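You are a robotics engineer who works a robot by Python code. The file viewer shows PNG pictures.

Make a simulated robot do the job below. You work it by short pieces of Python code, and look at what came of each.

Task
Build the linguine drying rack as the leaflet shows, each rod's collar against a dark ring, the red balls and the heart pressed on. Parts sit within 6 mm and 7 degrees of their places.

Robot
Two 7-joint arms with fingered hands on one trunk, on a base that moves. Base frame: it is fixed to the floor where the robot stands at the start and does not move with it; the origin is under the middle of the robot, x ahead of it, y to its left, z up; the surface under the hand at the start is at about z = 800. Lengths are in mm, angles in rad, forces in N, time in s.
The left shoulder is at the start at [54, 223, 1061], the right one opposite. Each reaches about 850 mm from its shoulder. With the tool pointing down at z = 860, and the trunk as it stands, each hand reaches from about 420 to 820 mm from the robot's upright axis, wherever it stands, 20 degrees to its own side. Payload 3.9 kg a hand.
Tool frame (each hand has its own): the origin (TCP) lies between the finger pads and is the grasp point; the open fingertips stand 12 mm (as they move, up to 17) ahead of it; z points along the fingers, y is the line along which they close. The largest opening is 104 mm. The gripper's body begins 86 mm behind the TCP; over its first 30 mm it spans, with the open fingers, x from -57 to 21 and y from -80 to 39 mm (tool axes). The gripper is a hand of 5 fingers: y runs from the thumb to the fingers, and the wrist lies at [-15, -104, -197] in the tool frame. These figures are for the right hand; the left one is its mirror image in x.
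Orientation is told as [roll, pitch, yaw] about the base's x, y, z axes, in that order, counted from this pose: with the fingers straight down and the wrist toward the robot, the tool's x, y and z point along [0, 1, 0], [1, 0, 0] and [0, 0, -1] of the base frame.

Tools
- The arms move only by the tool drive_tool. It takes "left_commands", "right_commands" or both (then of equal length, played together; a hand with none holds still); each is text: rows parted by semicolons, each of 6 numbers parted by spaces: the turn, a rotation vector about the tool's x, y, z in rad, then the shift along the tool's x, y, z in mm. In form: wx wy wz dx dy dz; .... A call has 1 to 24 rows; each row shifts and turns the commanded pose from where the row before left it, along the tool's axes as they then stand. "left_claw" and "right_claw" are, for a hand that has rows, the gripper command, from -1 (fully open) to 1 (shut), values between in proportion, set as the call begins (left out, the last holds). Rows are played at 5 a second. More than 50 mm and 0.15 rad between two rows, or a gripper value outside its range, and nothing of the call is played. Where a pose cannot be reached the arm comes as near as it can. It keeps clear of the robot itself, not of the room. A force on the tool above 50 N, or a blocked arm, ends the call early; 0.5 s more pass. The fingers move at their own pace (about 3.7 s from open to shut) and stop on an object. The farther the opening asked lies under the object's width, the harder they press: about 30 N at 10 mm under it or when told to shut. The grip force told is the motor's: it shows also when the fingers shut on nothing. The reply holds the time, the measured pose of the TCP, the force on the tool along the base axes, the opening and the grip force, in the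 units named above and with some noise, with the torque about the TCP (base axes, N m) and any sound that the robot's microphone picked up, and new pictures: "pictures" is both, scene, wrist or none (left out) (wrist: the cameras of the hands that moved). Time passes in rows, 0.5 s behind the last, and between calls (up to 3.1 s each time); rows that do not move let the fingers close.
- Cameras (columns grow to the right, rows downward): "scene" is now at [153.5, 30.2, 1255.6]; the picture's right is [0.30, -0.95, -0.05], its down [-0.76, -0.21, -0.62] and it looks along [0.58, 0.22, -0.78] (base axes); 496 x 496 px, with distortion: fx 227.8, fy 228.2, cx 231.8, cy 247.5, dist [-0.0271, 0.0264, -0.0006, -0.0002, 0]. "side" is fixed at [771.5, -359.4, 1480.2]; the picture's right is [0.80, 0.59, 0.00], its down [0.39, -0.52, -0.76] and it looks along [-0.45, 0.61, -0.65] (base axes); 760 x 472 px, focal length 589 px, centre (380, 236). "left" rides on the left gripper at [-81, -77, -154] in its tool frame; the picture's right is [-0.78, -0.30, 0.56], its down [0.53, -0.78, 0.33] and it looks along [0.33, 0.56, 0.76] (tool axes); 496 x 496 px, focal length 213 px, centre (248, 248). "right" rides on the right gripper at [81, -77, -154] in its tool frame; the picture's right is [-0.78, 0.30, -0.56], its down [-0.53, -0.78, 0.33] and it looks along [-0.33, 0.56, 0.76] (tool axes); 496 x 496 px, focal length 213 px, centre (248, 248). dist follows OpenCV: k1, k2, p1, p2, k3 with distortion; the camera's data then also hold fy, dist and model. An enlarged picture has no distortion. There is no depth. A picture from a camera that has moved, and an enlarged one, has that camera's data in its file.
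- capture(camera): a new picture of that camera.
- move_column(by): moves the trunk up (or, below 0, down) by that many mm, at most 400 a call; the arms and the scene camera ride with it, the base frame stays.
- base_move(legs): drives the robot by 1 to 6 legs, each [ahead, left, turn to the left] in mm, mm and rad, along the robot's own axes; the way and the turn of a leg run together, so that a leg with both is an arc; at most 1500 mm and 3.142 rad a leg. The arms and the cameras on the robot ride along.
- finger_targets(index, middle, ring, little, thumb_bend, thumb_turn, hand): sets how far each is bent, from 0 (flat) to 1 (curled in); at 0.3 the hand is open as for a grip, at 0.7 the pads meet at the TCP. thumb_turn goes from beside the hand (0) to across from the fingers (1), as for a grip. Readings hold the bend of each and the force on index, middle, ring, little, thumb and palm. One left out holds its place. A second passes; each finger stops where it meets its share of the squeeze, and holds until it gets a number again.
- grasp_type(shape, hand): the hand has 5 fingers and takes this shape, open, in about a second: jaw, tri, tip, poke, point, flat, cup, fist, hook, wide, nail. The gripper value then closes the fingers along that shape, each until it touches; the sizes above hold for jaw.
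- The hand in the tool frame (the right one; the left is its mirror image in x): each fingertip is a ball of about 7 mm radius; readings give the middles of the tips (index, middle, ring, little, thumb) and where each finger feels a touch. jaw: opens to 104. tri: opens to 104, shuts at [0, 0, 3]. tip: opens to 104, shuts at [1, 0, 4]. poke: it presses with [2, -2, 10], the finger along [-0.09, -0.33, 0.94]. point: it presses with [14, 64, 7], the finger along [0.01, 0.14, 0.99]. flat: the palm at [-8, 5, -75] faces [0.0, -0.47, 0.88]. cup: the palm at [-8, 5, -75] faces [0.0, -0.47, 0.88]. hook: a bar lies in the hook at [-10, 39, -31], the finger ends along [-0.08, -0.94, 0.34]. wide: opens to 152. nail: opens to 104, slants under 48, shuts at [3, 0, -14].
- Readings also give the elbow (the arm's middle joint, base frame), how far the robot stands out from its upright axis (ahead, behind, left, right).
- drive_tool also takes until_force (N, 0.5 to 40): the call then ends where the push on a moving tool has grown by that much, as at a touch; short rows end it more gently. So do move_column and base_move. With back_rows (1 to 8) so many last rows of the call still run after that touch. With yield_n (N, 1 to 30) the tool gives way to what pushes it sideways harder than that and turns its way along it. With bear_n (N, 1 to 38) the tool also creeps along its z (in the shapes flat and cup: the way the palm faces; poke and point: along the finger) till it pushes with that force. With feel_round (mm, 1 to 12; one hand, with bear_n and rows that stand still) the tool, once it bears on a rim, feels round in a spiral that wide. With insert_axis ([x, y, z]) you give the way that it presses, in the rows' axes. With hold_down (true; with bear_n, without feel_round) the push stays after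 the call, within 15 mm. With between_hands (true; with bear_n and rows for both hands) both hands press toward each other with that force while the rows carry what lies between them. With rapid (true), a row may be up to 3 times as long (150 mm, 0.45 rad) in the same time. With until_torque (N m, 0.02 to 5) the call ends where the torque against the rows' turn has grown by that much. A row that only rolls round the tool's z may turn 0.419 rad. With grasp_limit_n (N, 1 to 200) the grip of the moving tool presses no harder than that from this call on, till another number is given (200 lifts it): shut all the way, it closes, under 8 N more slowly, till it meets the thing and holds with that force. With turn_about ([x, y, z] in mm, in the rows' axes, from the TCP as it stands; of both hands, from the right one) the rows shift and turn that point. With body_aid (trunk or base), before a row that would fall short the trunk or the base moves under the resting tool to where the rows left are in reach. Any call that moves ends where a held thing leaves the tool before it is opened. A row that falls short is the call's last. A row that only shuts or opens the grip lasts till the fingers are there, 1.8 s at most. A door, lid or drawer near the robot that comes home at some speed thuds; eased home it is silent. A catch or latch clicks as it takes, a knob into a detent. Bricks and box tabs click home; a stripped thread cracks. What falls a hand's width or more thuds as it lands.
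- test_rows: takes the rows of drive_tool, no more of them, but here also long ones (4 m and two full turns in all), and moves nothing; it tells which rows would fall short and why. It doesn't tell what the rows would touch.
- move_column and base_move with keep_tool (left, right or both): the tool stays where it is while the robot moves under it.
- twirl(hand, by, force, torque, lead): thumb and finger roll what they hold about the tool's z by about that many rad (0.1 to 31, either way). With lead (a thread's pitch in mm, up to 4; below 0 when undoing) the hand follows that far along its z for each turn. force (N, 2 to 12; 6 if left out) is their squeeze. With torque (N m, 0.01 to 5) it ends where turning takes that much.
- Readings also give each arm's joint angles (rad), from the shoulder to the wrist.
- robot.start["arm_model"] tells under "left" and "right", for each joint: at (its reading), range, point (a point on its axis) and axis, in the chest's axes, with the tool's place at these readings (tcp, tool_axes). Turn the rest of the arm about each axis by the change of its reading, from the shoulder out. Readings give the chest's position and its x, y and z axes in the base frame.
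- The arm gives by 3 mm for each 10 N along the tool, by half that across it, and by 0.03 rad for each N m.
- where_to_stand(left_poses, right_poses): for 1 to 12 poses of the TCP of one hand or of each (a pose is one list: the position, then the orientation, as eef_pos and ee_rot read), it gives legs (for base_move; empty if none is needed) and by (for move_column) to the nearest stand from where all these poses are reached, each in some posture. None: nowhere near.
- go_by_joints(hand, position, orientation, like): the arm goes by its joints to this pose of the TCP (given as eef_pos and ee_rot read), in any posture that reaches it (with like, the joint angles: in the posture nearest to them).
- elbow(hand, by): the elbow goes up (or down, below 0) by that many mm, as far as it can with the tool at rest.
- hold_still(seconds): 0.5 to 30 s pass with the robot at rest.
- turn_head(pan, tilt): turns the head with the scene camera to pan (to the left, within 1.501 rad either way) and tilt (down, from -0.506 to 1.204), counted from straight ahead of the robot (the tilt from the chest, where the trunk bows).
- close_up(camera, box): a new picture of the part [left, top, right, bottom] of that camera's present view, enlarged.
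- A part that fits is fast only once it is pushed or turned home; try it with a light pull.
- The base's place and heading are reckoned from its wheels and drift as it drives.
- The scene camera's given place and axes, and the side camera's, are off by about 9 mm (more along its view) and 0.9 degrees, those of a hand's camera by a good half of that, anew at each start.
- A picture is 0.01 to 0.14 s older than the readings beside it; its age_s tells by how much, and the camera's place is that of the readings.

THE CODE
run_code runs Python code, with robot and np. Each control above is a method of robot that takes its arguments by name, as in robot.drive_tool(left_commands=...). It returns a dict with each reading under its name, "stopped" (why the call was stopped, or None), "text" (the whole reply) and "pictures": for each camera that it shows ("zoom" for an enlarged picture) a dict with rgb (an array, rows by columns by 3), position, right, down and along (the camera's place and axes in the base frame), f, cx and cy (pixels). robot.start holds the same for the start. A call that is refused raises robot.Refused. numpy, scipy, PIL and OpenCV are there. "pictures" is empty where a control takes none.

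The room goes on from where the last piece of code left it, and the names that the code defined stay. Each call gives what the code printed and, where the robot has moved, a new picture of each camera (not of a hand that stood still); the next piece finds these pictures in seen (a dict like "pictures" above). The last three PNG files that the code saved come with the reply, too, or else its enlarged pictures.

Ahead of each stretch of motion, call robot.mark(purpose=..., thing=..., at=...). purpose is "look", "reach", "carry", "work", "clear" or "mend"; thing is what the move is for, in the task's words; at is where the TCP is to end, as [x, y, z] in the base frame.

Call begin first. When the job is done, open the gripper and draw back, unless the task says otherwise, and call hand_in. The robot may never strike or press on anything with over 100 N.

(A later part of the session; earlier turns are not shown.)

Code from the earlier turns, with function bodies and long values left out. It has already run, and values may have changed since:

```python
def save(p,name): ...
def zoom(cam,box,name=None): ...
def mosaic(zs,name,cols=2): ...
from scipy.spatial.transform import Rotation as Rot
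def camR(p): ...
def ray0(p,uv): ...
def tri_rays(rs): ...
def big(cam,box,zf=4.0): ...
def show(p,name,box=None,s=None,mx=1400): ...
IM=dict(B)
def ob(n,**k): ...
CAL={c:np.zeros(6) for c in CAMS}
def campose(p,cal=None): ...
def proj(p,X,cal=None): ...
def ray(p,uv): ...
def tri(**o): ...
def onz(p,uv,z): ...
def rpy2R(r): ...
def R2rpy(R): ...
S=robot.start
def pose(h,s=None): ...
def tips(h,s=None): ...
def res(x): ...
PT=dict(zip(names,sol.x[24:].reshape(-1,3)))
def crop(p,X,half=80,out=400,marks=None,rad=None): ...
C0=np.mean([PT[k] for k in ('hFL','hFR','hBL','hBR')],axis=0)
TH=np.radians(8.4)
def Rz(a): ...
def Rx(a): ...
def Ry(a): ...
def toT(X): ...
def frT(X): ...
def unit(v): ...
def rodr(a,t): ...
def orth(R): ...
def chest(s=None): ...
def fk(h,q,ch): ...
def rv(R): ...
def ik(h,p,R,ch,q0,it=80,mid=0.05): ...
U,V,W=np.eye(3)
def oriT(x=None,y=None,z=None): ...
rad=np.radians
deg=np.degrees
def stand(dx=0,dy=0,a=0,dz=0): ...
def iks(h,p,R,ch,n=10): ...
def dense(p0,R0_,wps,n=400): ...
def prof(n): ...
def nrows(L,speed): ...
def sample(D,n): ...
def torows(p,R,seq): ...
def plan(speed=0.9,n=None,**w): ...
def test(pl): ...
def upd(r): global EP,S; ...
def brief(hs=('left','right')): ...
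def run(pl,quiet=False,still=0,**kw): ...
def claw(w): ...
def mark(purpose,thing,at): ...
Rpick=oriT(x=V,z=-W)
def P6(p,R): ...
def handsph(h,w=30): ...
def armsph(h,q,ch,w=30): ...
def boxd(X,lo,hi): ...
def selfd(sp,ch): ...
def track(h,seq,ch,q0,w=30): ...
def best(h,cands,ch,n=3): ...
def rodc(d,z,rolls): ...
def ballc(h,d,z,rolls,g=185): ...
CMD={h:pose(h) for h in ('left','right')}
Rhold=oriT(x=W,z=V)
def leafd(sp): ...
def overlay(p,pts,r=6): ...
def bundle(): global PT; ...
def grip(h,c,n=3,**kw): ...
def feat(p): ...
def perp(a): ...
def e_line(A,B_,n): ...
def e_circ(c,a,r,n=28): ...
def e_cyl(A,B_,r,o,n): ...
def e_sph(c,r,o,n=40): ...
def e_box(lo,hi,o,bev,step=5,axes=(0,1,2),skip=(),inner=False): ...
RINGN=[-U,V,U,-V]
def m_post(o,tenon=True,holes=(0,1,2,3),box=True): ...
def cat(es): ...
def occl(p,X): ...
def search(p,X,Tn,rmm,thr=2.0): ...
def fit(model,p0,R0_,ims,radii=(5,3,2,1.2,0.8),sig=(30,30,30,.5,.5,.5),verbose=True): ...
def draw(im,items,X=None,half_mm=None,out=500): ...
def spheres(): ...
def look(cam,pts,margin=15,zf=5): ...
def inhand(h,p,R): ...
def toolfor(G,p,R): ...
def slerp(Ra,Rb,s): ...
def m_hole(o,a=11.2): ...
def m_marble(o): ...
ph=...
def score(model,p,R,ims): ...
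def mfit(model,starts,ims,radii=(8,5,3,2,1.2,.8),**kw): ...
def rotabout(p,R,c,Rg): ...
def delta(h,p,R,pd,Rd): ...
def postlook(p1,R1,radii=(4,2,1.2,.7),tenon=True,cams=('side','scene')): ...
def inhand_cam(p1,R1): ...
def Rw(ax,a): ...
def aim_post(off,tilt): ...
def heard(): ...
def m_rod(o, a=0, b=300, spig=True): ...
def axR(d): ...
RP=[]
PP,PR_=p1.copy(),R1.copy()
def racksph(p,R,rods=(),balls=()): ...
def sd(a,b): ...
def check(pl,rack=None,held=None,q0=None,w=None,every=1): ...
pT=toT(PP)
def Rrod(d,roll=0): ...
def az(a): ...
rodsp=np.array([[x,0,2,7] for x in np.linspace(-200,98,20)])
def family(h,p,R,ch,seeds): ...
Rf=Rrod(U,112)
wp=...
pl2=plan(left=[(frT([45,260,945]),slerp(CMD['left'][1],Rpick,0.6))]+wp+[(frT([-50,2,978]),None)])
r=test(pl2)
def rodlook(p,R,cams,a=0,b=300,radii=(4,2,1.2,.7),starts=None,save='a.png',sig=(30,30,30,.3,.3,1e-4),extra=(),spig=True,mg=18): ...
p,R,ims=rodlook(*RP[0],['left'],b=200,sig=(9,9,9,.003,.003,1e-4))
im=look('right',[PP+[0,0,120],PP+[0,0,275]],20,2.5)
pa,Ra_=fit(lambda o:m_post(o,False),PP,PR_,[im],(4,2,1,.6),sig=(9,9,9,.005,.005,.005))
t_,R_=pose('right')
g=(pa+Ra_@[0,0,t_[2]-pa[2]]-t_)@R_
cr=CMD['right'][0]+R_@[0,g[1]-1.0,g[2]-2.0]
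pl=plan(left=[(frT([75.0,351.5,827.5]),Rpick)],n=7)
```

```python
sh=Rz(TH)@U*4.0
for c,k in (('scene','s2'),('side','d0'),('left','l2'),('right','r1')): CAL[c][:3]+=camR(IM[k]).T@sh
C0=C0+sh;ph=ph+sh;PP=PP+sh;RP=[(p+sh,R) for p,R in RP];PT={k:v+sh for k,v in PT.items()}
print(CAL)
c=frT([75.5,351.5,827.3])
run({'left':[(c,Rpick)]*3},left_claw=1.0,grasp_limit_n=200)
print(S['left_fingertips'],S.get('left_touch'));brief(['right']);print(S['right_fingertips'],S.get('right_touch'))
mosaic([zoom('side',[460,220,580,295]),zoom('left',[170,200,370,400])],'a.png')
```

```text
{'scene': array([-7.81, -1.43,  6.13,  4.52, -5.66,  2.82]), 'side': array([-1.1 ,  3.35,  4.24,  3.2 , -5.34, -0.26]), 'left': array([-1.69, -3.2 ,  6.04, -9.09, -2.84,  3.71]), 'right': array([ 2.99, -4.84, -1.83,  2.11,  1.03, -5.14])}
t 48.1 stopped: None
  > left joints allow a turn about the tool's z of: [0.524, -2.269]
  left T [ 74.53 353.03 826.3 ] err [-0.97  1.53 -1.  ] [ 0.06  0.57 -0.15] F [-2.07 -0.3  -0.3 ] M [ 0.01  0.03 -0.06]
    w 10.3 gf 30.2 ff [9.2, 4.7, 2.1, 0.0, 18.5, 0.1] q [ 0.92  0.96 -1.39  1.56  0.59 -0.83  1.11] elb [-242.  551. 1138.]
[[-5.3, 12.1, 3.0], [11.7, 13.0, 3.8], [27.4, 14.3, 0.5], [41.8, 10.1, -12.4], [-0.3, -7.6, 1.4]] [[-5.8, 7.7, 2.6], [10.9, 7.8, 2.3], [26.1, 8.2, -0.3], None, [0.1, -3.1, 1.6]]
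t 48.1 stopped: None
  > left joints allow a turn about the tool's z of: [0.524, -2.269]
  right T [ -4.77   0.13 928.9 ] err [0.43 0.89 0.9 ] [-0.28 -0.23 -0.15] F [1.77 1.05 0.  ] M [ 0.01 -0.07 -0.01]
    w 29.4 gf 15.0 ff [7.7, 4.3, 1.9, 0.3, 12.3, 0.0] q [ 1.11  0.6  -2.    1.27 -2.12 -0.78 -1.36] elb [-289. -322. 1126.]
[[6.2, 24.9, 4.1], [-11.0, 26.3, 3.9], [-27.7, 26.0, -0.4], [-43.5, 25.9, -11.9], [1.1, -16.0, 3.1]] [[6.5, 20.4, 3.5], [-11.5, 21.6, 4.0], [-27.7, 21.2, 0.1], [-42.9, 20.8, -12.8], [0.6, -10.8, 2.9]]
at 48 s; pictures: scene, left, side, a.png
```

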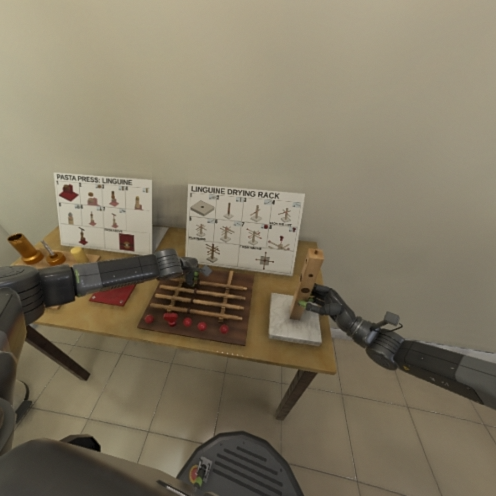

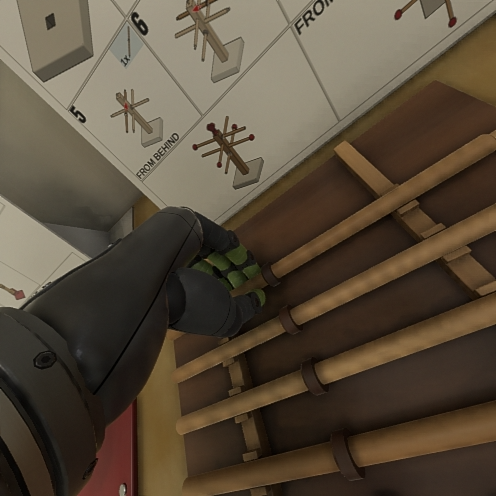

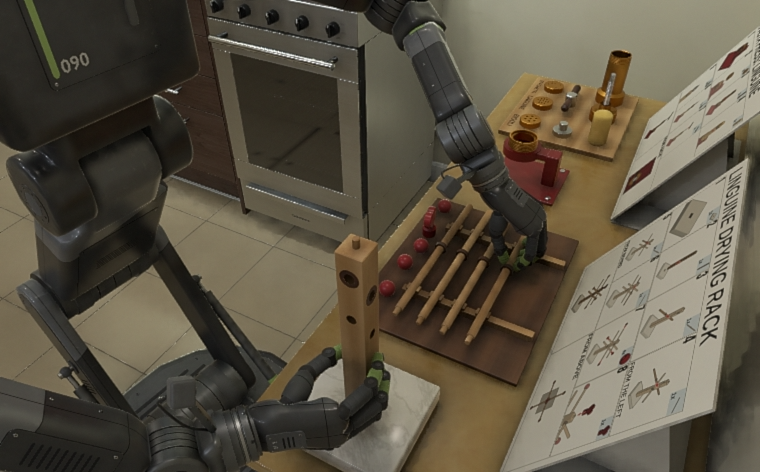

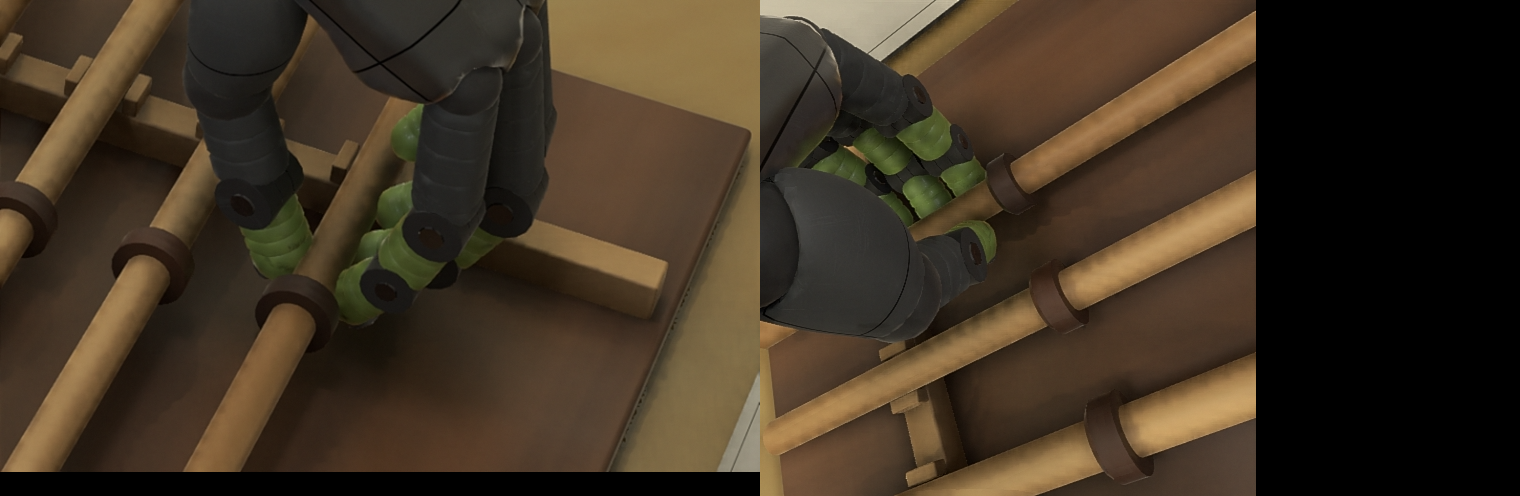

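```python
GR=inhand('left',*RP[0]);print(GR[0])
wp=[(frT([74,350,872]),slerp(Rpick,Rf,0.01)),(frT([-30,250,950]),slerp(Rpick,Rf,0.45)),(frT([-190,90,977]),slerp(Rpick,Rf,0.88)),(frT([-228,4,977]),Rf)]
pl=plan(left=wp,speed=0.95)
pl['left']=[(CMD['left'][0]+[0,0,7],Rpick)]+pl['left'];print(len(pl['left']))
check(pl,racksph(PP,PR_),held={'left':rodsp+[8,0,0,0]},every=3)
def holepose(k,p=None,R=None):
    p=PP if p is None else p;R=PR_ if R is None else R
    return p+R@((150+30*k)*W+16*RINGN[k]),-(R@RINGN[k])
def roderr(k,p,R):
    m,d=holepose(k);s=np.cross(W,d);u_=np.cross(d,s);e=p-m;a=R[:,2]
    cross=p+a*((m-p)@d)/(a@d)-m
    print('rod tip depth %.1f side %.2f up %.2f | at mouth side %.2f up %.2f | angle side %.2f up %.2f'%(e@d,e@s,e@u_,cross@s,cross@u_,deg(a@s),deg(a@u_)))
    return e@d
def held(h,G):
    t_,R_=pose(h);return t_+R_@G[0],R_@G[1]
def rodstarts(h,G,yaws=(-2,0,2,4,6,8),pitches=(-2.5,0,2.5)):
    t_,R_=pose(h);p,R=held(h,G)
    return [rotabout(p,R,t_,Rot.from_rotvec(R_@[0,rad(b),-rad(a)]).as_matrix()) for a in yaws for b in pitches]
if 'every row' in test(pl)['text']:
    mark('carry','rod',frT([-42,4,977]));run(pl);print(S['left_fingertips'])
    p,R=held('left',GR)
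    p,R,ims=rodlook(p,R,['side','scene','right','left'],starts=rodstarts('left',GR),mg=35)
    roderr(0,p,R);print(inhand('left',p,R)[0])
```

```text
[-191.67    1.88    1.21]
21
0 l [75.0, 351.0, 834.0] e0 m0.95 self257 leaf83 low821 rack217 | held: rack147 leaf99 low825 other170 arms237
3 l [59.0, 335.0, 907.0] e0 m0.82 self266 leaf128 low891 rack217 | held: rack135 leaf147 low884 other140 arms272
6 l [20.0, 299.0, 932.0] e0 m0.82 self270 leaf164 low909 rack231 | held: rack119 leaf176 low890 other134 arms275
9 l [-25.0, 255.0, 948.0] e0 m0.78 self266 leaf205 low920 rack219 | held: rack111 leaf192 low896 other143 arms231
12 l [-87.0, 201.0, 964.0] e0 m0.62 self244 leaf261 low920 rack178 | held: rack91 leaf216 low915 other134 arms183
15 l [-154.0, 137.0, 975.0] e0 m0.45 self189 leaf313 low919 rack165 | held: rack59 leaf242 low939 other108 arms160
18 l [-213.0, 43.0, 977.0] e0 m0.37 self99 leaf341 low917 rack176 | held: rack8 leaf263 low963 other52 arms162
20 l [-228.0, 4.0, 977.0] e0 m0.39 self70 leaf350 low916 rack186 | held: rack7 leaf269 low971 other33 arms163
{'left': array([ 0.36,  0.76, -1.19,  2.13,  1.35, -0.3 ,  2.36])}
every row is in reach
left fingertips at the last pose, as now bent (base frame): [[277.0, -64.0, 968.0], [259.0, -67.0, 967.0], [243.0, -67.0, 965.0], [226.0, -57.0, 964.0], [270.0, -57.0, 985.0]]
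t 53.1 stopped: stopped in row 21 (left hand): the held thing left the tool; the commanded pose is now the measured one
  > left joints allow a turn about the tool's z of: [0.0, 0.0]
  > stopped in row 21 (left hand): the held thing left the tool; the commanded pose is now the measured one
  left T [-224.42   15.88  977.5 ] err [ 3.58 11.88  0.5 ] [ 0.87 -0.6  -0.88] F [ 0.99 -0.15  0.  ] M [ 0.02 -0.01 -0.04]
    w 0.8 gf 29.7 ff [0.1, 0.1, 0.1, 0.0, 0.0, 0.1] q [ 0.57  0.84 -1.41  2.15  1.38 -0.18  2.42] elb [-283.  530. 1066.]
[[-3.0, 10.3, 3.5], [11.9, 4.1, 1.3], [26.6, 4.9, -3.1], [42.3, 5.2, -12.6], [2.3, 9.1, -3.3]]
  scores [np.float64(0.1), np.float64(0.09), np.float64(0.09), np.float64(0.09), np.float64(0.09), np.float64(0.08), np.float64(0.08), np.float64(0.08), np.float64(0.08), np.float64(0.08), np.float64(0.07), np.float64(0.07), np.float64(0.07), np.float64(0.07), np.float64(0.07), np.float64(0.07), np.float64(0.07), np.float64(0.06)]
  fit [('side', 39, 0.42), ('scene', 42, 0.28), ('right', 35, 0.25), ('left', 66, 0.26)] d [ 0.   -0.09 -0.12] [ 0.04  0.02 -0.  ]
rod tip depth -15.2 side 0.62 up -22.69 | at mouth side -0.19 up -24.02 | angle side -3.03 up -4.99
[-192.17   27.11    0.2 ]
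at 53 s; pictures: scene, left, side, a.png
```

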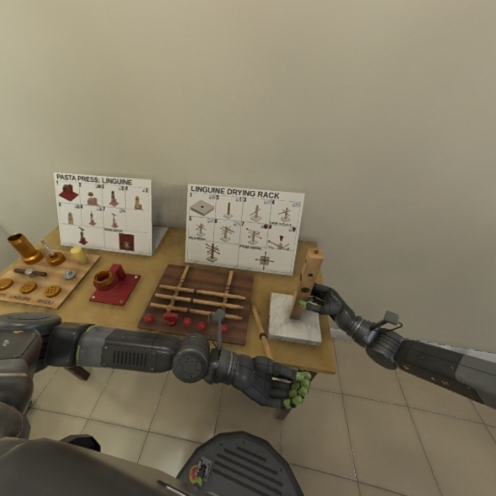

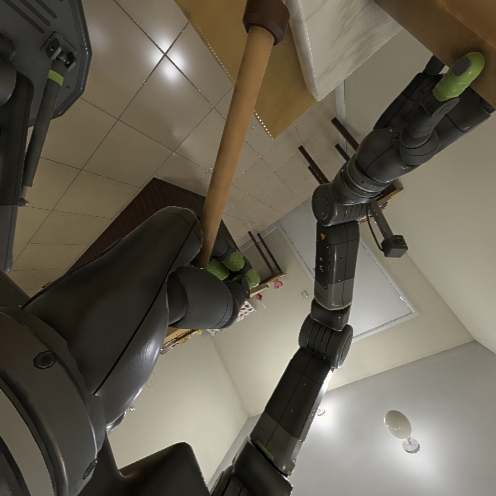

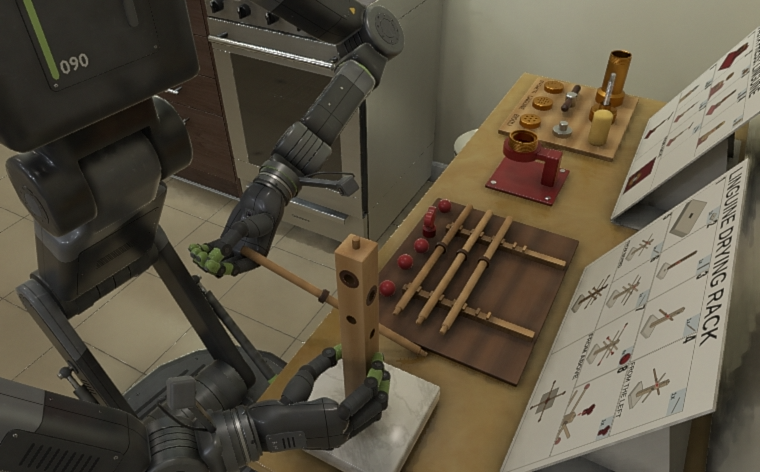

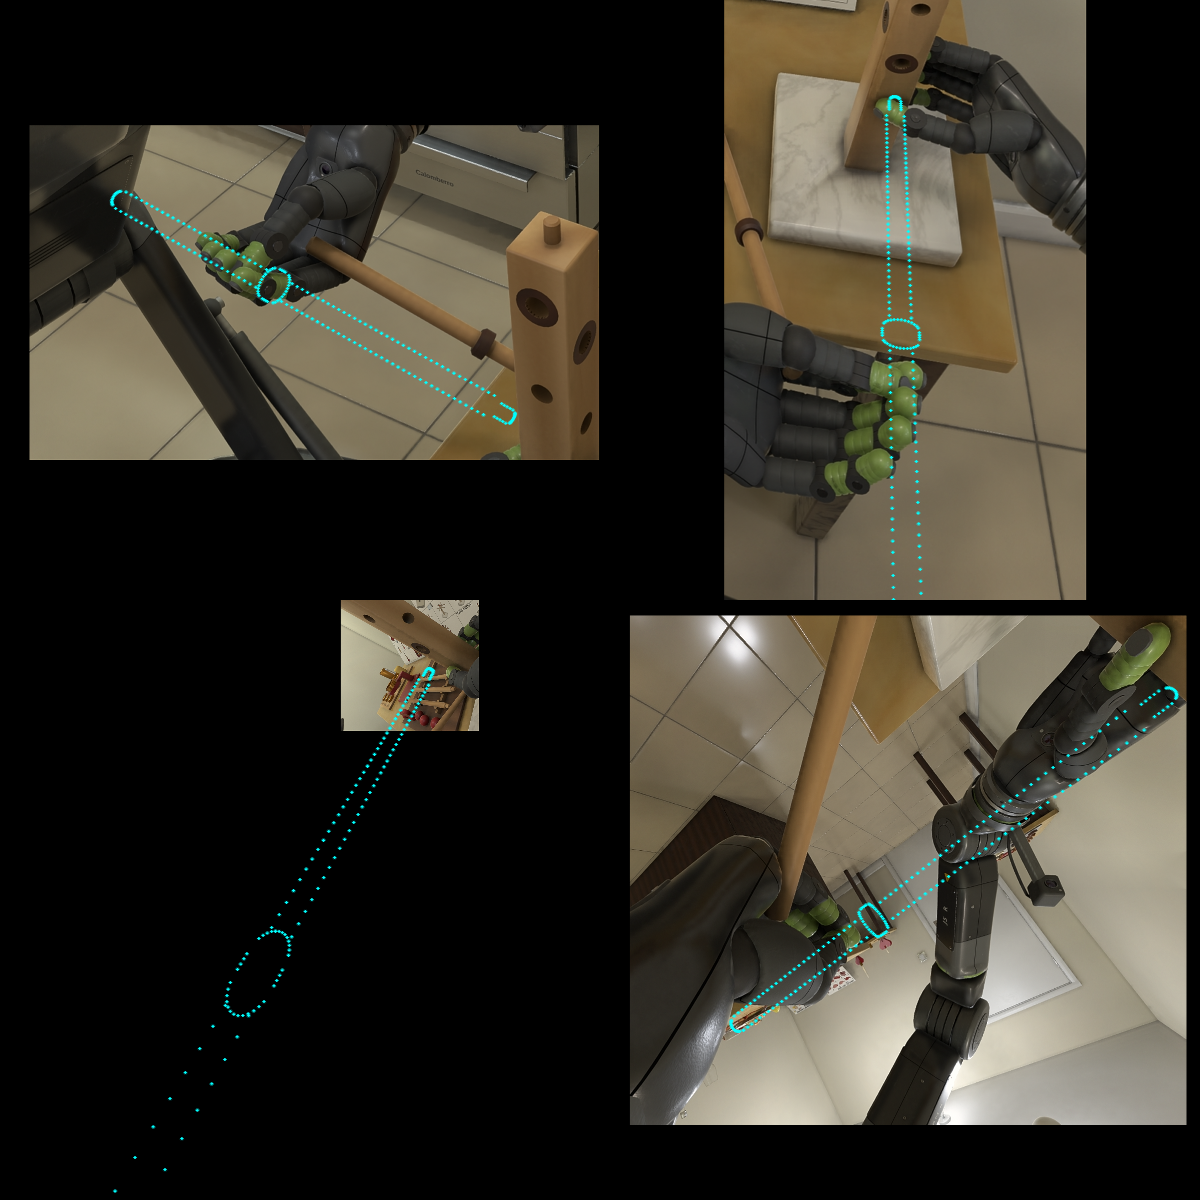

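```python
print(S['text'])
IM['dA']=big('side',[180,190,460,380],4);IM['sA']=big('scene',[225,285,325,415],6);IM['lA']=big('left',[120,0,330,340],3);IM['rA']=big('right',[200,300,440,496],3)
show(IM['dA'],'a.png');mosaic([IM['sA'],IM['lA']],'b.png');show(IM['rA'],'c.png');print(IM['sA']['rgb'].shape,IM['lA']['rgb'].shape)
```

```text
clock: 53.1
left_eef_pos: [271.4, -48.5, 977.5]
left_ee_rot: [-3.113, 1.202, -1.413]
left_force: [1.0, 0.0, 0.0]
left_torque: [0.02, -0.01, -0.04]
left_grip_width: 0.8
left_grip_force: 29.7
left_shape: jaw
left_bend: [0.68, 0.71, 0.71, 0.71, 0.8, 1.0]
left_finger forces: [0.1, 0.1, 0.1, 0.0, 0.0, 0.1]
left_fingertips: [[-3.0, 10.3, 3.5], [11.9, 4.1, 1.3], [26.6, 4.9, -3.1], [42.3, 5.2, -12.6], [2.3, 9.1, -3.3]]
left_joint angles: [0.567, 0.838, -1.41, 2.145, 1.375, -0.182, 2.417]
left_elbow: [138.3, 451.8, 1065.6]
right_eef_pos: [491.1, -32.2, 929.0]
right_ee_rot: [1.566, -0.004, 0.144]
right_force: [0.9, 2.2, 1.0]
right_torque: [0.01, -0.08, 0.02]
right_grip_width: 28.7
right_grip_force: 14.9
right_shape: jaw
right_bend: [0.56, 0.56, 0.56, 0.57, 0.63, 1.0]
right_finger forces: [7.5, 4.2, 1.8, 0.4, 12.5, 0.0]
right_fingertips: [[6.2, 24.9, 4.1], [-11.0, 26.3, 3.9], [-27.7, 26.0, -0.4], [-43.5, 25.9, -11.9], [1.1, -16.0, 3.1]]
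right_touch: [[6.1, 20.4, 4.3], [-11.4, 20.1, 4.5], [-27.9, 21.4, 0.7], [-42.8, 20.6, -11.6], [0.3, -11.0, 3.3]]
right_joint angles: [1.108, 0.602, -2.002, 1.272, -2.122, -0.78, -1.354]
right_elbow: [259.5, -396.1, 1125.9]
left joints allow a turn about the tool's z of: [0.0, 0.0]
trunk travel left (down, up): [-373.0, 19.0]
robot x, y, heading: [1.0, -1.3, 0.002]
stands out: [556.0, 316.0, 521.0, 471.0]
chest position: [-27.1, -0.0, 1258.0]
chest axes: [[1.0, 0.0, -0.0028], [0.0, 1.0, -0.0001], [0.0028, 0.0001, 1.0]]
head pan, tilt: [0.311, 0.754]
stopped in row 21 (left hand): the held thing left the tool; the commanded pose is now the measured one
(778, 599, 3) (1020, 630, 3)
at 53 s; pictures: a.png, b.png, c.png
```

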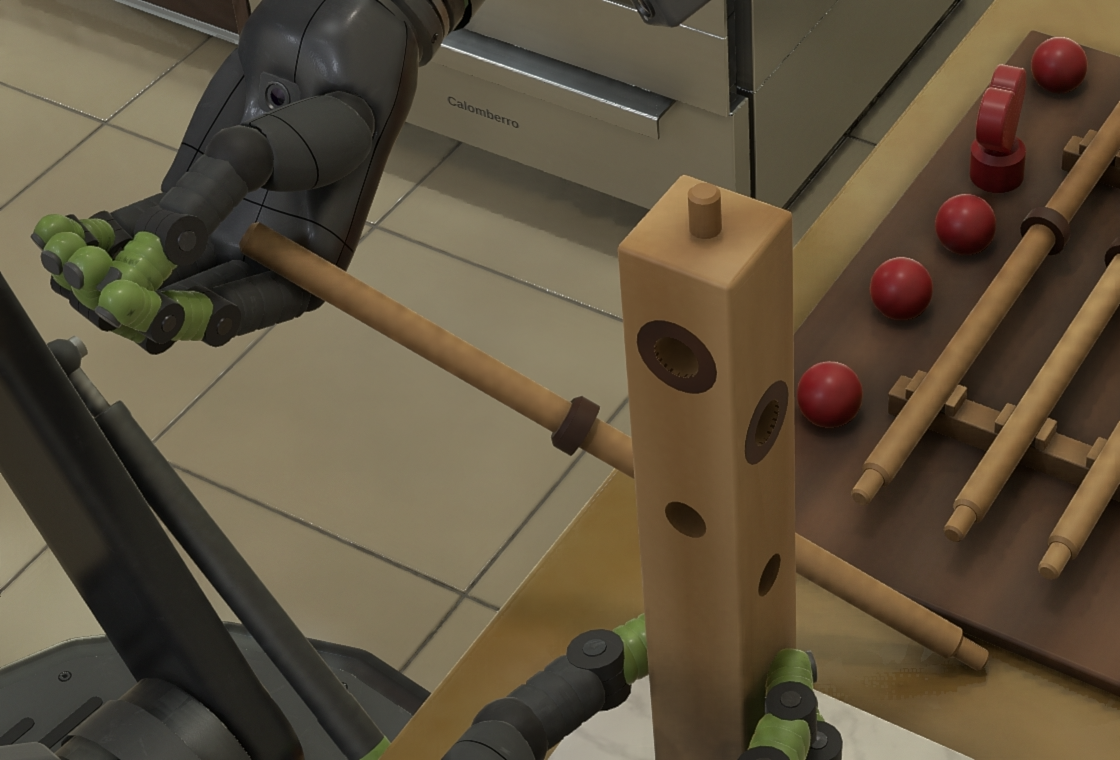

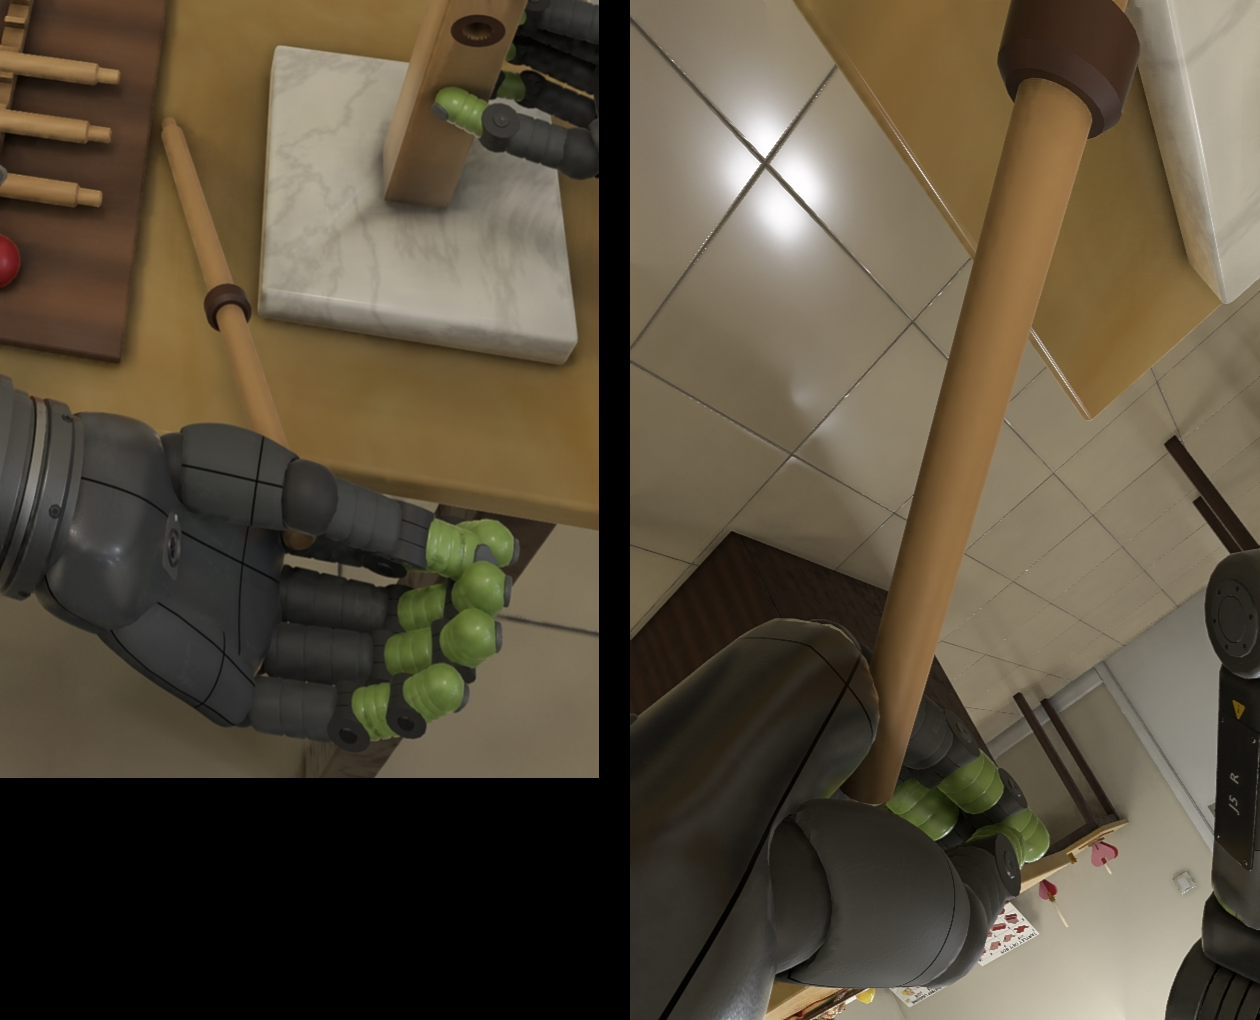

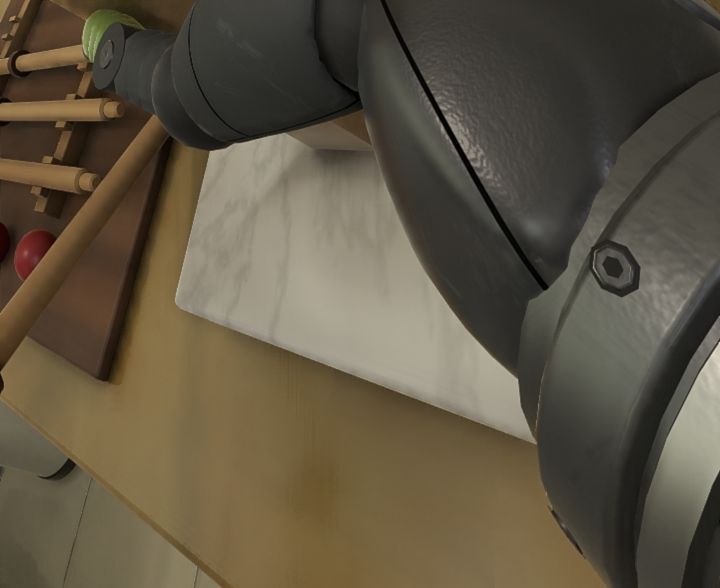

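```python
tip,e1=tri(dA=(983,661),sA=(168,121));tail,e2=tri(dA=(247,238),sA=(299,543),lA=(236,795));print(toT(tip),e1,toT(tail),e2,np.linalg.norm(tip-tail))
for k in ('dA','sA','lA','rA'): IM[k]['occ']=spheres()
pr,Rr=fit(m_rod,tip,axR(tip-tail),[IM[k] for k in ('dA','sA')],(3,2,1,.6),sig=(30,30,30,.3,.3,1e-4))
print('tip',toT(pr),'tail',toT(pr-298*Rr[:,2]),'dir',Rr[:,2]@Rz(TH))
pa,Ra_=fit(m_rod,pr,Rr,ims[:2],(3,2,1,.6),sig=(30,30,30,.3,.3,1e-4));print('earlier',toT(pa))
pa,Ra_=fit(m_rod,pr,Rr,[IM['lA']],(4,2,1,.6),sig=(30,30,30,.3,.3,1e-4))
t_,R_=pose('left')
for p_,Q_ in ((pr,Rr),(pa,Ra_)): print('in tool: tail',(p_-298*Q_[:,2]-t_)@R_,'dir',Q_[:,2]@R_)
mosaic([draw(IM[k],[(m_rod,pr,Rr)]) for k in ('dA','sA')],'a.png')
```

```text
[ 28.39 131.84 803.06] [0.64 0.64] [-224.29   69.21  948.3 ] [0.82 1.72 1.61] 298.1012702877218
  fit [('side', 150, 0.09), ('scene', 144, 0.1)] d [-0.15  0.85  0.43] [-0.24  0.02  0.  ]
tip [ 28.32 131.97 802.1 ] tail [-223.7    69.62  948.4 ] dir [ 0.85  0.21 -0.49]
  fit [('side', 102, 0.26), ('scene', 91, 0.06)] d [ 0.09 -0.11  0.95] [ 0.02  0.03 -0.  ]
earlier [ 29.21 132.1  801.74]
  fit [('left', 57, 0.04)] d [ 3.02 -0.17  2.93] [ 0.58 -0.32  0.  ]
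in tool: tail [  0.41   7.78 -60.62] dir [-0.84  0.39 -0.39]
in tool: tail [ -1.88  12.99 -58.1 ] dir [-0.84  0.38 -0.39]
at 53 s; pictures: none, as the robot has not moved
```

```python
for k in (1,2,3):
    p_,R_,_=rodlook(*RP[k],['side'],save=None,sig=(9,9,9,.01,.01,1e-4),radii=(2,1)) if k==1 else (*fit(m_rod,*RP[k],_,(2,1),sig=(9,9,9,.01,.01,1e-4)),_)
PP,PR_,_=postlook(PP,PR_,(2,1,.6),tenon=False)
d=Rr[:,2]
def RrodR(d,roll):
    x=-unit(d);z=unit(-W-(-W@x)*x);return np.array([x,np.cross(z,x),z]).T@Rx(rad(roll))
lean=np.array([np.r_[pr-d*a,7] for a in np.arange(0,299,10)])
for ro in (-35,-45,-55):
    Rg=RrodR(d,ro);pg=pr-d*226-Rg@[0,1.0,2.0]
    q,e,m,P=ik('right',pg,Rg,chest(),S['right_joint angles']);sp=armsph('right',q,chest(),34)
    print(ro,toT(pg),q,e,m,'wrist',toT(P[5]),'rack',sd(sp,racksph(PP,PR_)),'left',sd(sp,armsph('left',S['left_joint angles'],chest(),0)),'low',(sp[:,2]-sp[:,3]).min())
Rg=RrodR(d,-45);pg=pr-d*226-Rg@[0,1.0,2.0]
wp=[(frT([-6,-45,930]),Rhold),(frT([-75,-35,935]),slerp(Rhold,Rg,0.45)),(pg-Rg[:,2]*45,Rg)]
pl=plan(right=wp,speed=0.8)
check(pl,np.vstack([racksph(PP,PR_),lean]),w={'right':50});test(pl)
Ri=RrodR(Rz(TH)@U,-45)
pl2=plan(right=wp+[(pg,Rg),(frT([-130,85,960]),Rw(W,14)@Ri),(frT([-265,50,977]),Rw(W,3)@Ri),(frT([-262,2,977]),Ri),(frT([-76,2,977]),Ri)])
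check(pl2,racksph(PP,PR_),every=3);r=test(pl2)
```

```text
fit [('side', 196, 0.08)] d [-0.67 -2.16  1.33] [0.28 0.01 0.  ]
  fit [('side', 195, 0.12)] d [-1.89 -4.02  3.03] [ 0.39 -0.08  0.  ]
  fit [('side', 195, 0.15)] d [-1.81 -3.16  2.34] [ 0.32 -0.09  0.  ]
  fit [('side', 179, 0.11), ('scene', 201, 0.11)] d [-0.03 -0.15 -0.05] [-0.03 -0.02  0.2 ]
tenon [  0.01   0.2  -22.  ] [ 0.01 -0.05 -0.05]
-35 [-161.83   82.9   913.98] [ 1.52  0.23 -2.47  1.31 -2.73 -1.08 -1.9 ] 0.12178217738781769 0.09767392088191107 wrist [-53.06 -94.83 995.21] rack 24.395310061894975 left 32.734868569258154 low 890.4358065871579
-45 [-161.96   82.71  913.67] [ 1.41  0.3  -2.38  1.28 -2.69 -1.13 -1.96] 0.11073179979242521 0.17532278829813297 wrist [ -66.85 -113.47  963.49] rack 37.291325480556324 left 33.025343675161025 low 887.819482219481
-55 [-162.12   82.58  913.34] [ 1.29  0.35 -2.3   1.24 -2.65 -1.2  -2.02] 0.10085180867116945 0.2160475544439464 wrist [ -83.17 -126.01  930.03] rack 49.51552760969339 left 33.46096111543949 low 872.1938221767297
0 r [-5.0, -17.0, 929.0] e0 m0.56 self234 leaf162 low856 rack2 arms165
1 r [-8.0, -45.0, 931.0] e0 m0.54 self241 leaf176 low857 rack19 arms171
2 r [-21.0, -44.0, 932.0] e0 m0.53 self240 leaf182 low856 rack11 arms160
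3 r [-33.0, -42.0, 933.0] e0 m0.50 self239 leaf188 low855 rack6 arms150
4 r [-44.0, -41.0, 933.0] e0 m0.44 self238 leaf194 low856 rack5 arms140
5 r [-56.0, -39.0, 934.0] e0 m0.39 self238 leaf202 low858 rack6 arms132
6 r [-67.0, -37.0, 934.0] e0 m0.34 self237 leaf210 low861 rack10 arms124
7 r [-78.0, -34.0, 935.0] e0 m0.30 self237 leaf218 low865 rack13 arms116
8 r [-88.0, -28.0, 936.0] e0 m0.26 self236 leaf227 low871 rack13 arms107
9 r [-98.0, -19.0, 937.0] e0 m0.22 self235 leaf236 low879 rack5 arms97
10 r [-108.0, -7.0, 938.0] e0 m0.19 self235 leaf243 low888 rack4 arms86
11 r [-117.0, 8.0, 939.0] e0 m0.16 self234 leaf251 low898 rack9 arms75
12 r [-125.0, 23.0, 940.0] e0 m0.14 self232 leaf261 low910 rack10 arms65
13 r [-132.0, 39.0, 941.0] e0 m0.12 self230 leaf270 low910 rack22 arms57
14 r [-137.0, 50.0, 941.0] e0 m0.12 self228 leaf265 low910 rack26 arms54
15 r [-139.0, 56.0, 941.0] e0 m0.13 self227 leaf262 low911 rack29 arms49
{'right': array([ 1.46,  0.35, -2.36,  1.25, -2.74, -1.21, -1.88])}
every row is in reach
right fingertips at the last pose, as now bent (base frame): [[343.0, 24.0, 957.0], [357.0, 31.0, 950.0], [373.0, 34.0, 944.0], [392.0, 33.0, 944.0], [346.0, -6.0, 930.0]]
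0 r [-5.0, -20.0, 929.0] e0 m0.56 self235 leaf168 low856 rack-5 arms176
3 r [-39.0, -41.0, 933.0] e0 m0.47 self239 leaf196 low855 rack11 arms152
6 r [-79.0, -34.0, 935.0] e0 m0.29 self236 leaf222 low866 rack21 arms119
9 r [-101.0, -8.0, 939.0] e0 m0.17 self232 leaf238 low894 rack2 arms95
12 r [-138.0, 54.0, 941.0] e0 m0.10 self228 leaf262 low917 rack28 arms49
15 r [-145.0, 85.0, 934.0] e0 m0.14 self227 leaf267 low908 rack31 arms41
18 r [-169.0, 80.0, 968.0] e0 m0.15 self182 leaf333 low942 rack75 arms8
21 r [-264.0, 25.0, 977.0] e0 m0.09 self87 leaf439 low950 rack181 arms-3
24 r [-157.0, 2.0, 977.0] e0 m0.10 self183 leaf346 low950 rack78 arms44
27 r [-76.0, 2.0, 977.0] e0 m0.15 self254 leaf276 low950 rack-1 arms123
{'right': array([ 1.55,  0.61, -2.27,  1.42, -2.71, -1.  , -2.33])}
every row is in reach
right fingertips at the last pose, as now bent (base frame): [[410.0, -20.0, 993.0], [427.0, -16.0, 993.0], [444.0, -17.0, 996.0], [460.0, -23.0, 1005.0], [420.0, -48.0, 964.0]]
at 53 s; pictures: scene, side, a.png
```

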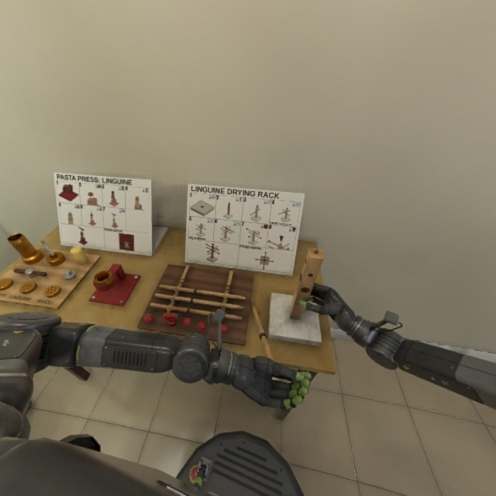

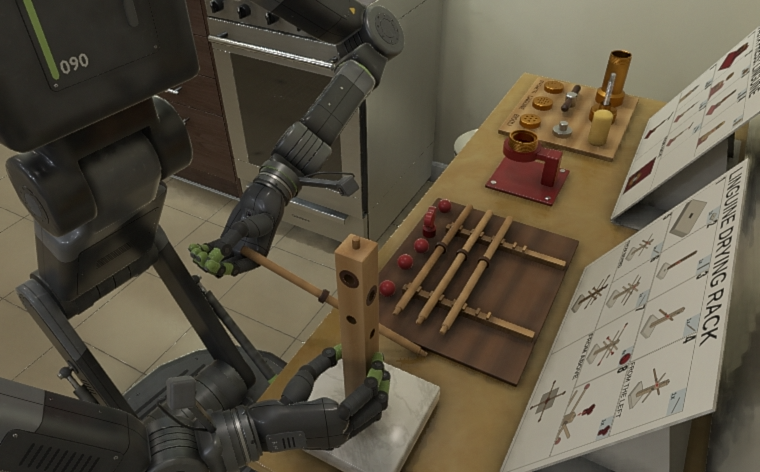

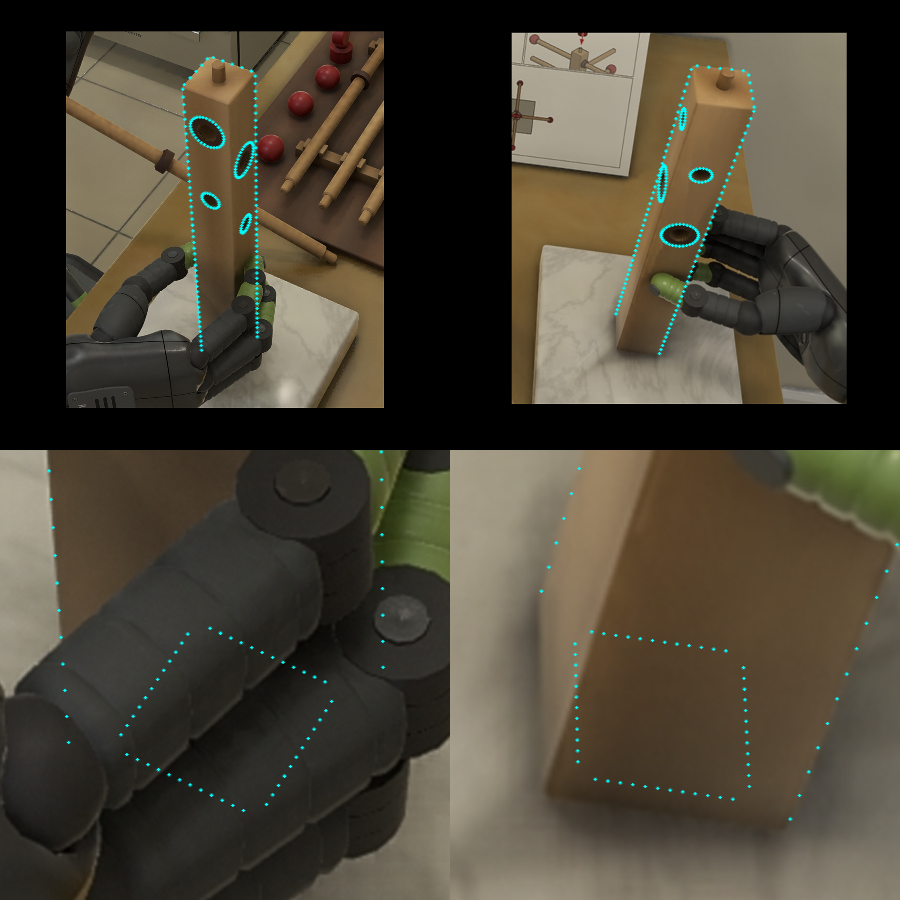

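```python
Rg=RrodR(d,-50);pg=pr-d*226-Rg@[0,1.0,2.0]
wp=[(frT([-8,-62,932]),Rhold),(frT([-112,-50,940]),slerp(Rhold,Rg,0.5)),(pg-Rg[:,2]*42,Rg)]
pl=plan(right=wp,speed=0.7)
check(pl,np.vstack([racksph(PP,PR_),lean]),w={'right':50},every=2)
if 'every row' in test(pl)['text']:
    mark('mend','rod',pg)
    run({'right':[CMD['right']]*3},right_claw=claw(52),quiet=True)
    run(pl);brief(['left'])
    pr,Rr,ims=rodlook(pr,Rr,['side','scene'])
    print('tip',toT(pr),'tail',toT(pr-298*Rr[:,2]))
    pa,Ra_,_=rodlook(pr,Rr,['right'],a=100,save='b.png',sig=(9,9,9,.003,.003,1e-4))
    t_,R_=pose('right')
    for p_,Q_ in ((pr,Rr),(pa,Ra_)): print('in tool',(p_-226*Q_[:,2]-t_)@R_,'dir',Q_[:,2]@R_)
```

```text
0 r [-5.0, -15.0, 929.0] e0 m0.56 self233 leaf162 low856 rack1 arms165
2 r [-18.0, -62.0, 934.0] e0 m0.53 self246 leaf191 low859 rack31 arms169
4 r [-52.0, -59.0, 937.0] e0 m0.48 self249 leaf212 low857 rack26 arms140
6 r [-81.0, -56.0, 939.0] e0 m0.38 self250 leaf231 low858 rack36 arms118
8 r [-106.0, -52.0, 940.0] e0 m0.30 self250 leaf249 low863 rack46 arms102
10 r [-120.0, -42.0, 940.0] e0 m0.23 self247 leaf260 low869 rack41 arms91
12 r [-131.0, -17.0, 940.0] e0 m0.18 self242 leaf266 low881 rack30 arms74
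14 r [-139.0, 17.0, 939.0] e0 m0.14 self236 leaf273 low896 rack25 arms54
16 r [-141.0, 48.0, 937.0] e0 m0.14 self229 leaf269 low905 rack31 arms50
17 r [-141.0, 55.0, 937.0] e0 m0.15 self227 leaf264 low905 rack31 arms48
{'right': array([ 1.39,  0.38, -2.31,  1.23, -2.72, -1.23, -1.92])}
every row is in reach
right fingertips at the last pose, as now bent (base frame): [[342.0, 22.0, 955.0], [356.0, 28.0, 947.0], [372.0, 32.0, 941.0], [391.0, 29.0, 940.0], [344.0, -7.0, 925.0]]
t 60.2 stopped: None
  > right joints allow a turn about the tool's z of: [1.396, -1.222]
  right T [-141.85   56.86  937.1 ] err [-0.41  2.27  0.08] [-0.28 -0.4  -0.22] F [-0.07  0.21 -0.4 ] M [ 0.01 -0.03  0.  ]
    w 51.7 gf 0.1 ff [0.1, 0.1, 0.0, 0.0, 0.0, 0.1] q [ 1.36  0.42 -2.23  1.24 -2.8  -1.2  -1.87] elb [-232. -276. 1182.]
t 60.2 stopped: None
  > right joints allow a turn about the tool's z of: [1.396, -1.222]
  left T [-224.27   16.26  977.4 ] err [ 0.16  0.38 -0.1 ] [0.17 0.   0.11] F [0.  0.  0.3] M [-0.01  0.01  0.  ]
    w 0.2 gf 3.3 ff [0.1, 0.0, 0.0, 0.0, 0.1, 0.1] q [ 0.57  0.84 -1.41  2.15  1.38 -0.18  2.42] elb [-283.  530. 1066.]
  fit [('side', 95, 0.08), ('scene', 150, 0.09)] d [-0.09 -1.06  1.11] [-0.51  0.63  0.  ]
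tip [ 29.74 132.42 802.49] tail [-221.77   73.56  951.09]
  fit [('right', 42, 0.06)] d [-2.94  3.35  0.01] [-0.02  0.01 -0.  ]
in tool [-0.68  3.59 42.31] dir [-1.   -0.01  0.01]
in tool [-0.65  3.03 46.69] dir [-1.   -0.01  0.01]
at 60 s; pictures: scene, right, side, a.png, b.png
```

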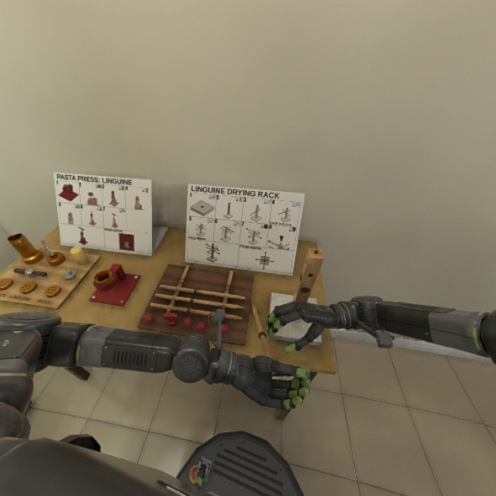

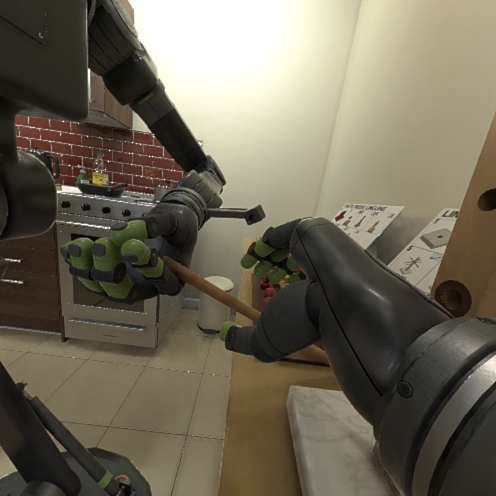

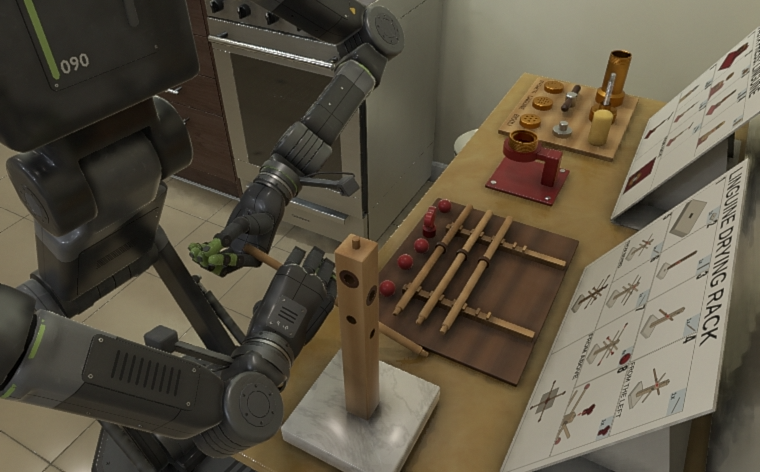

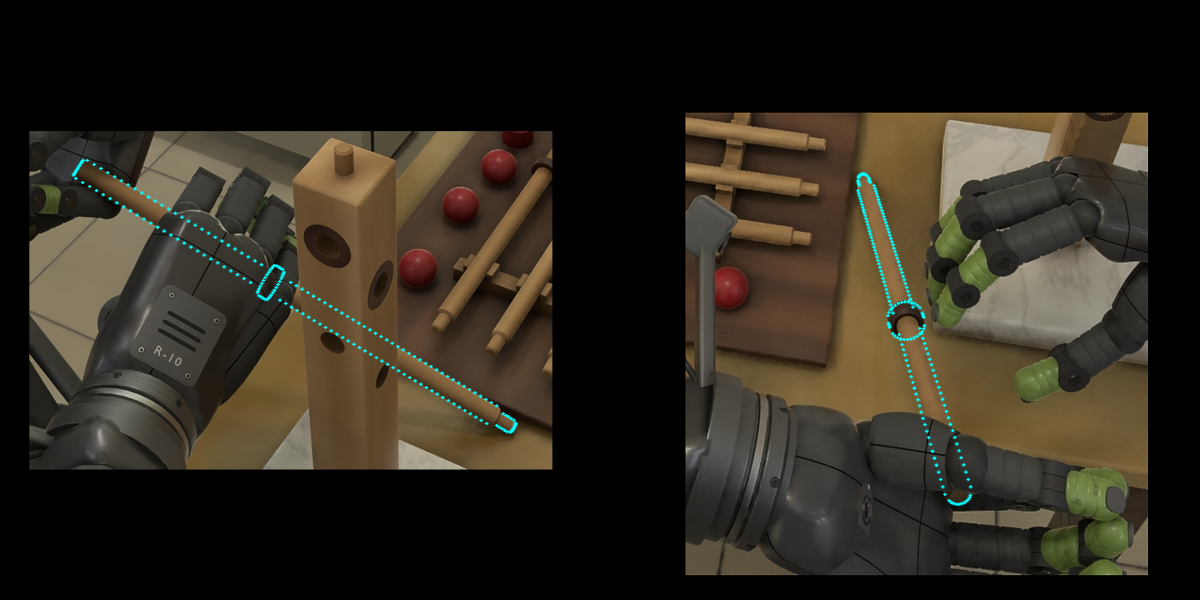

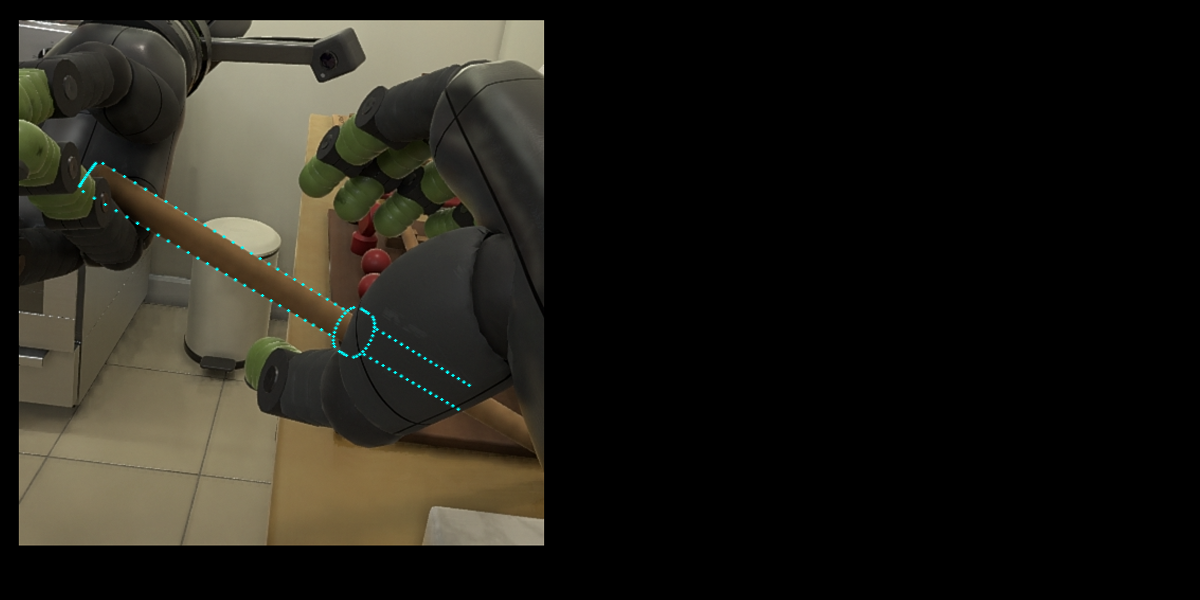

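```python
c,Rc=CMD['right']
run(plan(right=[(c+Rc@[0,2.0,42],Rc)],n=4),right_claw=claw(28))
pr,Rr,ims=rodlook(pr,Rr,['side','scene'],save=None)
print('tip',toT(pr),'tail',toT(pr-298*Rr[:,2]))
t_,R_=pose('right')
im=look('right',[pr-235*Rr[:,2],pr-285*Rr[:,2]],12,6);im['occ']=None
mm=lambda o:e_cyl(-W*243,-W*278,6,o,20)
pa,Ra_=fit(mm,pr,Rr,[im],(4,2,1,.6),sig=(30,30,.01,1e-4,1e-4,1e-4))
for p_,Q_ in ((pr,Rr),(pa,Ra_)): print('in tool',(p_-226*Q_[:,2]-t_)@R_,'dir',Q_[:,2]@R_)
im2=look('scene',[t_],40,8)
mosaic([draw(im,[(mm,pa,Ra_)]),crop(im2,t_,150,600,tips('right'),7)],'a.png')
```

```text
t 61.5 stopped: None
  > right joints allow a turn about the tool's z of: [1.571, -1.222]
  right T [-162.84   83.11  914.6 ] err [-1.23 -0.96 -0.24] [-0.31 -0.3  -0.2 ] F [0.26 1.07 0.3 ] M [0.   0.02 0.  ]
    w 25.6 gf 0.1 ff [0.0, 0.0, 0.1, 0.0, 0.0, 0.0] q [ 1.3   0.38 -2.22  1.27 -2.8  -1.12 -1.92] elb [-232. -269. 1162.]
  fit [('side', 99, 0.08), ('scene', 90, 0.07)] d [ 0.13 -0.15 -0.15] [0.19 0.12 0.  ]
tip [ 29.72 132.28 802.69] tail [-222.41   73.94  950.45]
  fit [('right', 40, 0.02)] d [-2.33  2.24 -0.  ] [-0.  0. -0.]
in tool [-2.08  3.91  2.54] dir [-1.   -0.01  0.  ]
in tool [-2.07  3.71  5.76] dir [-1.   -0.01  0.  ]
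at 62 s; pictures: scene, right, side, a.png
```

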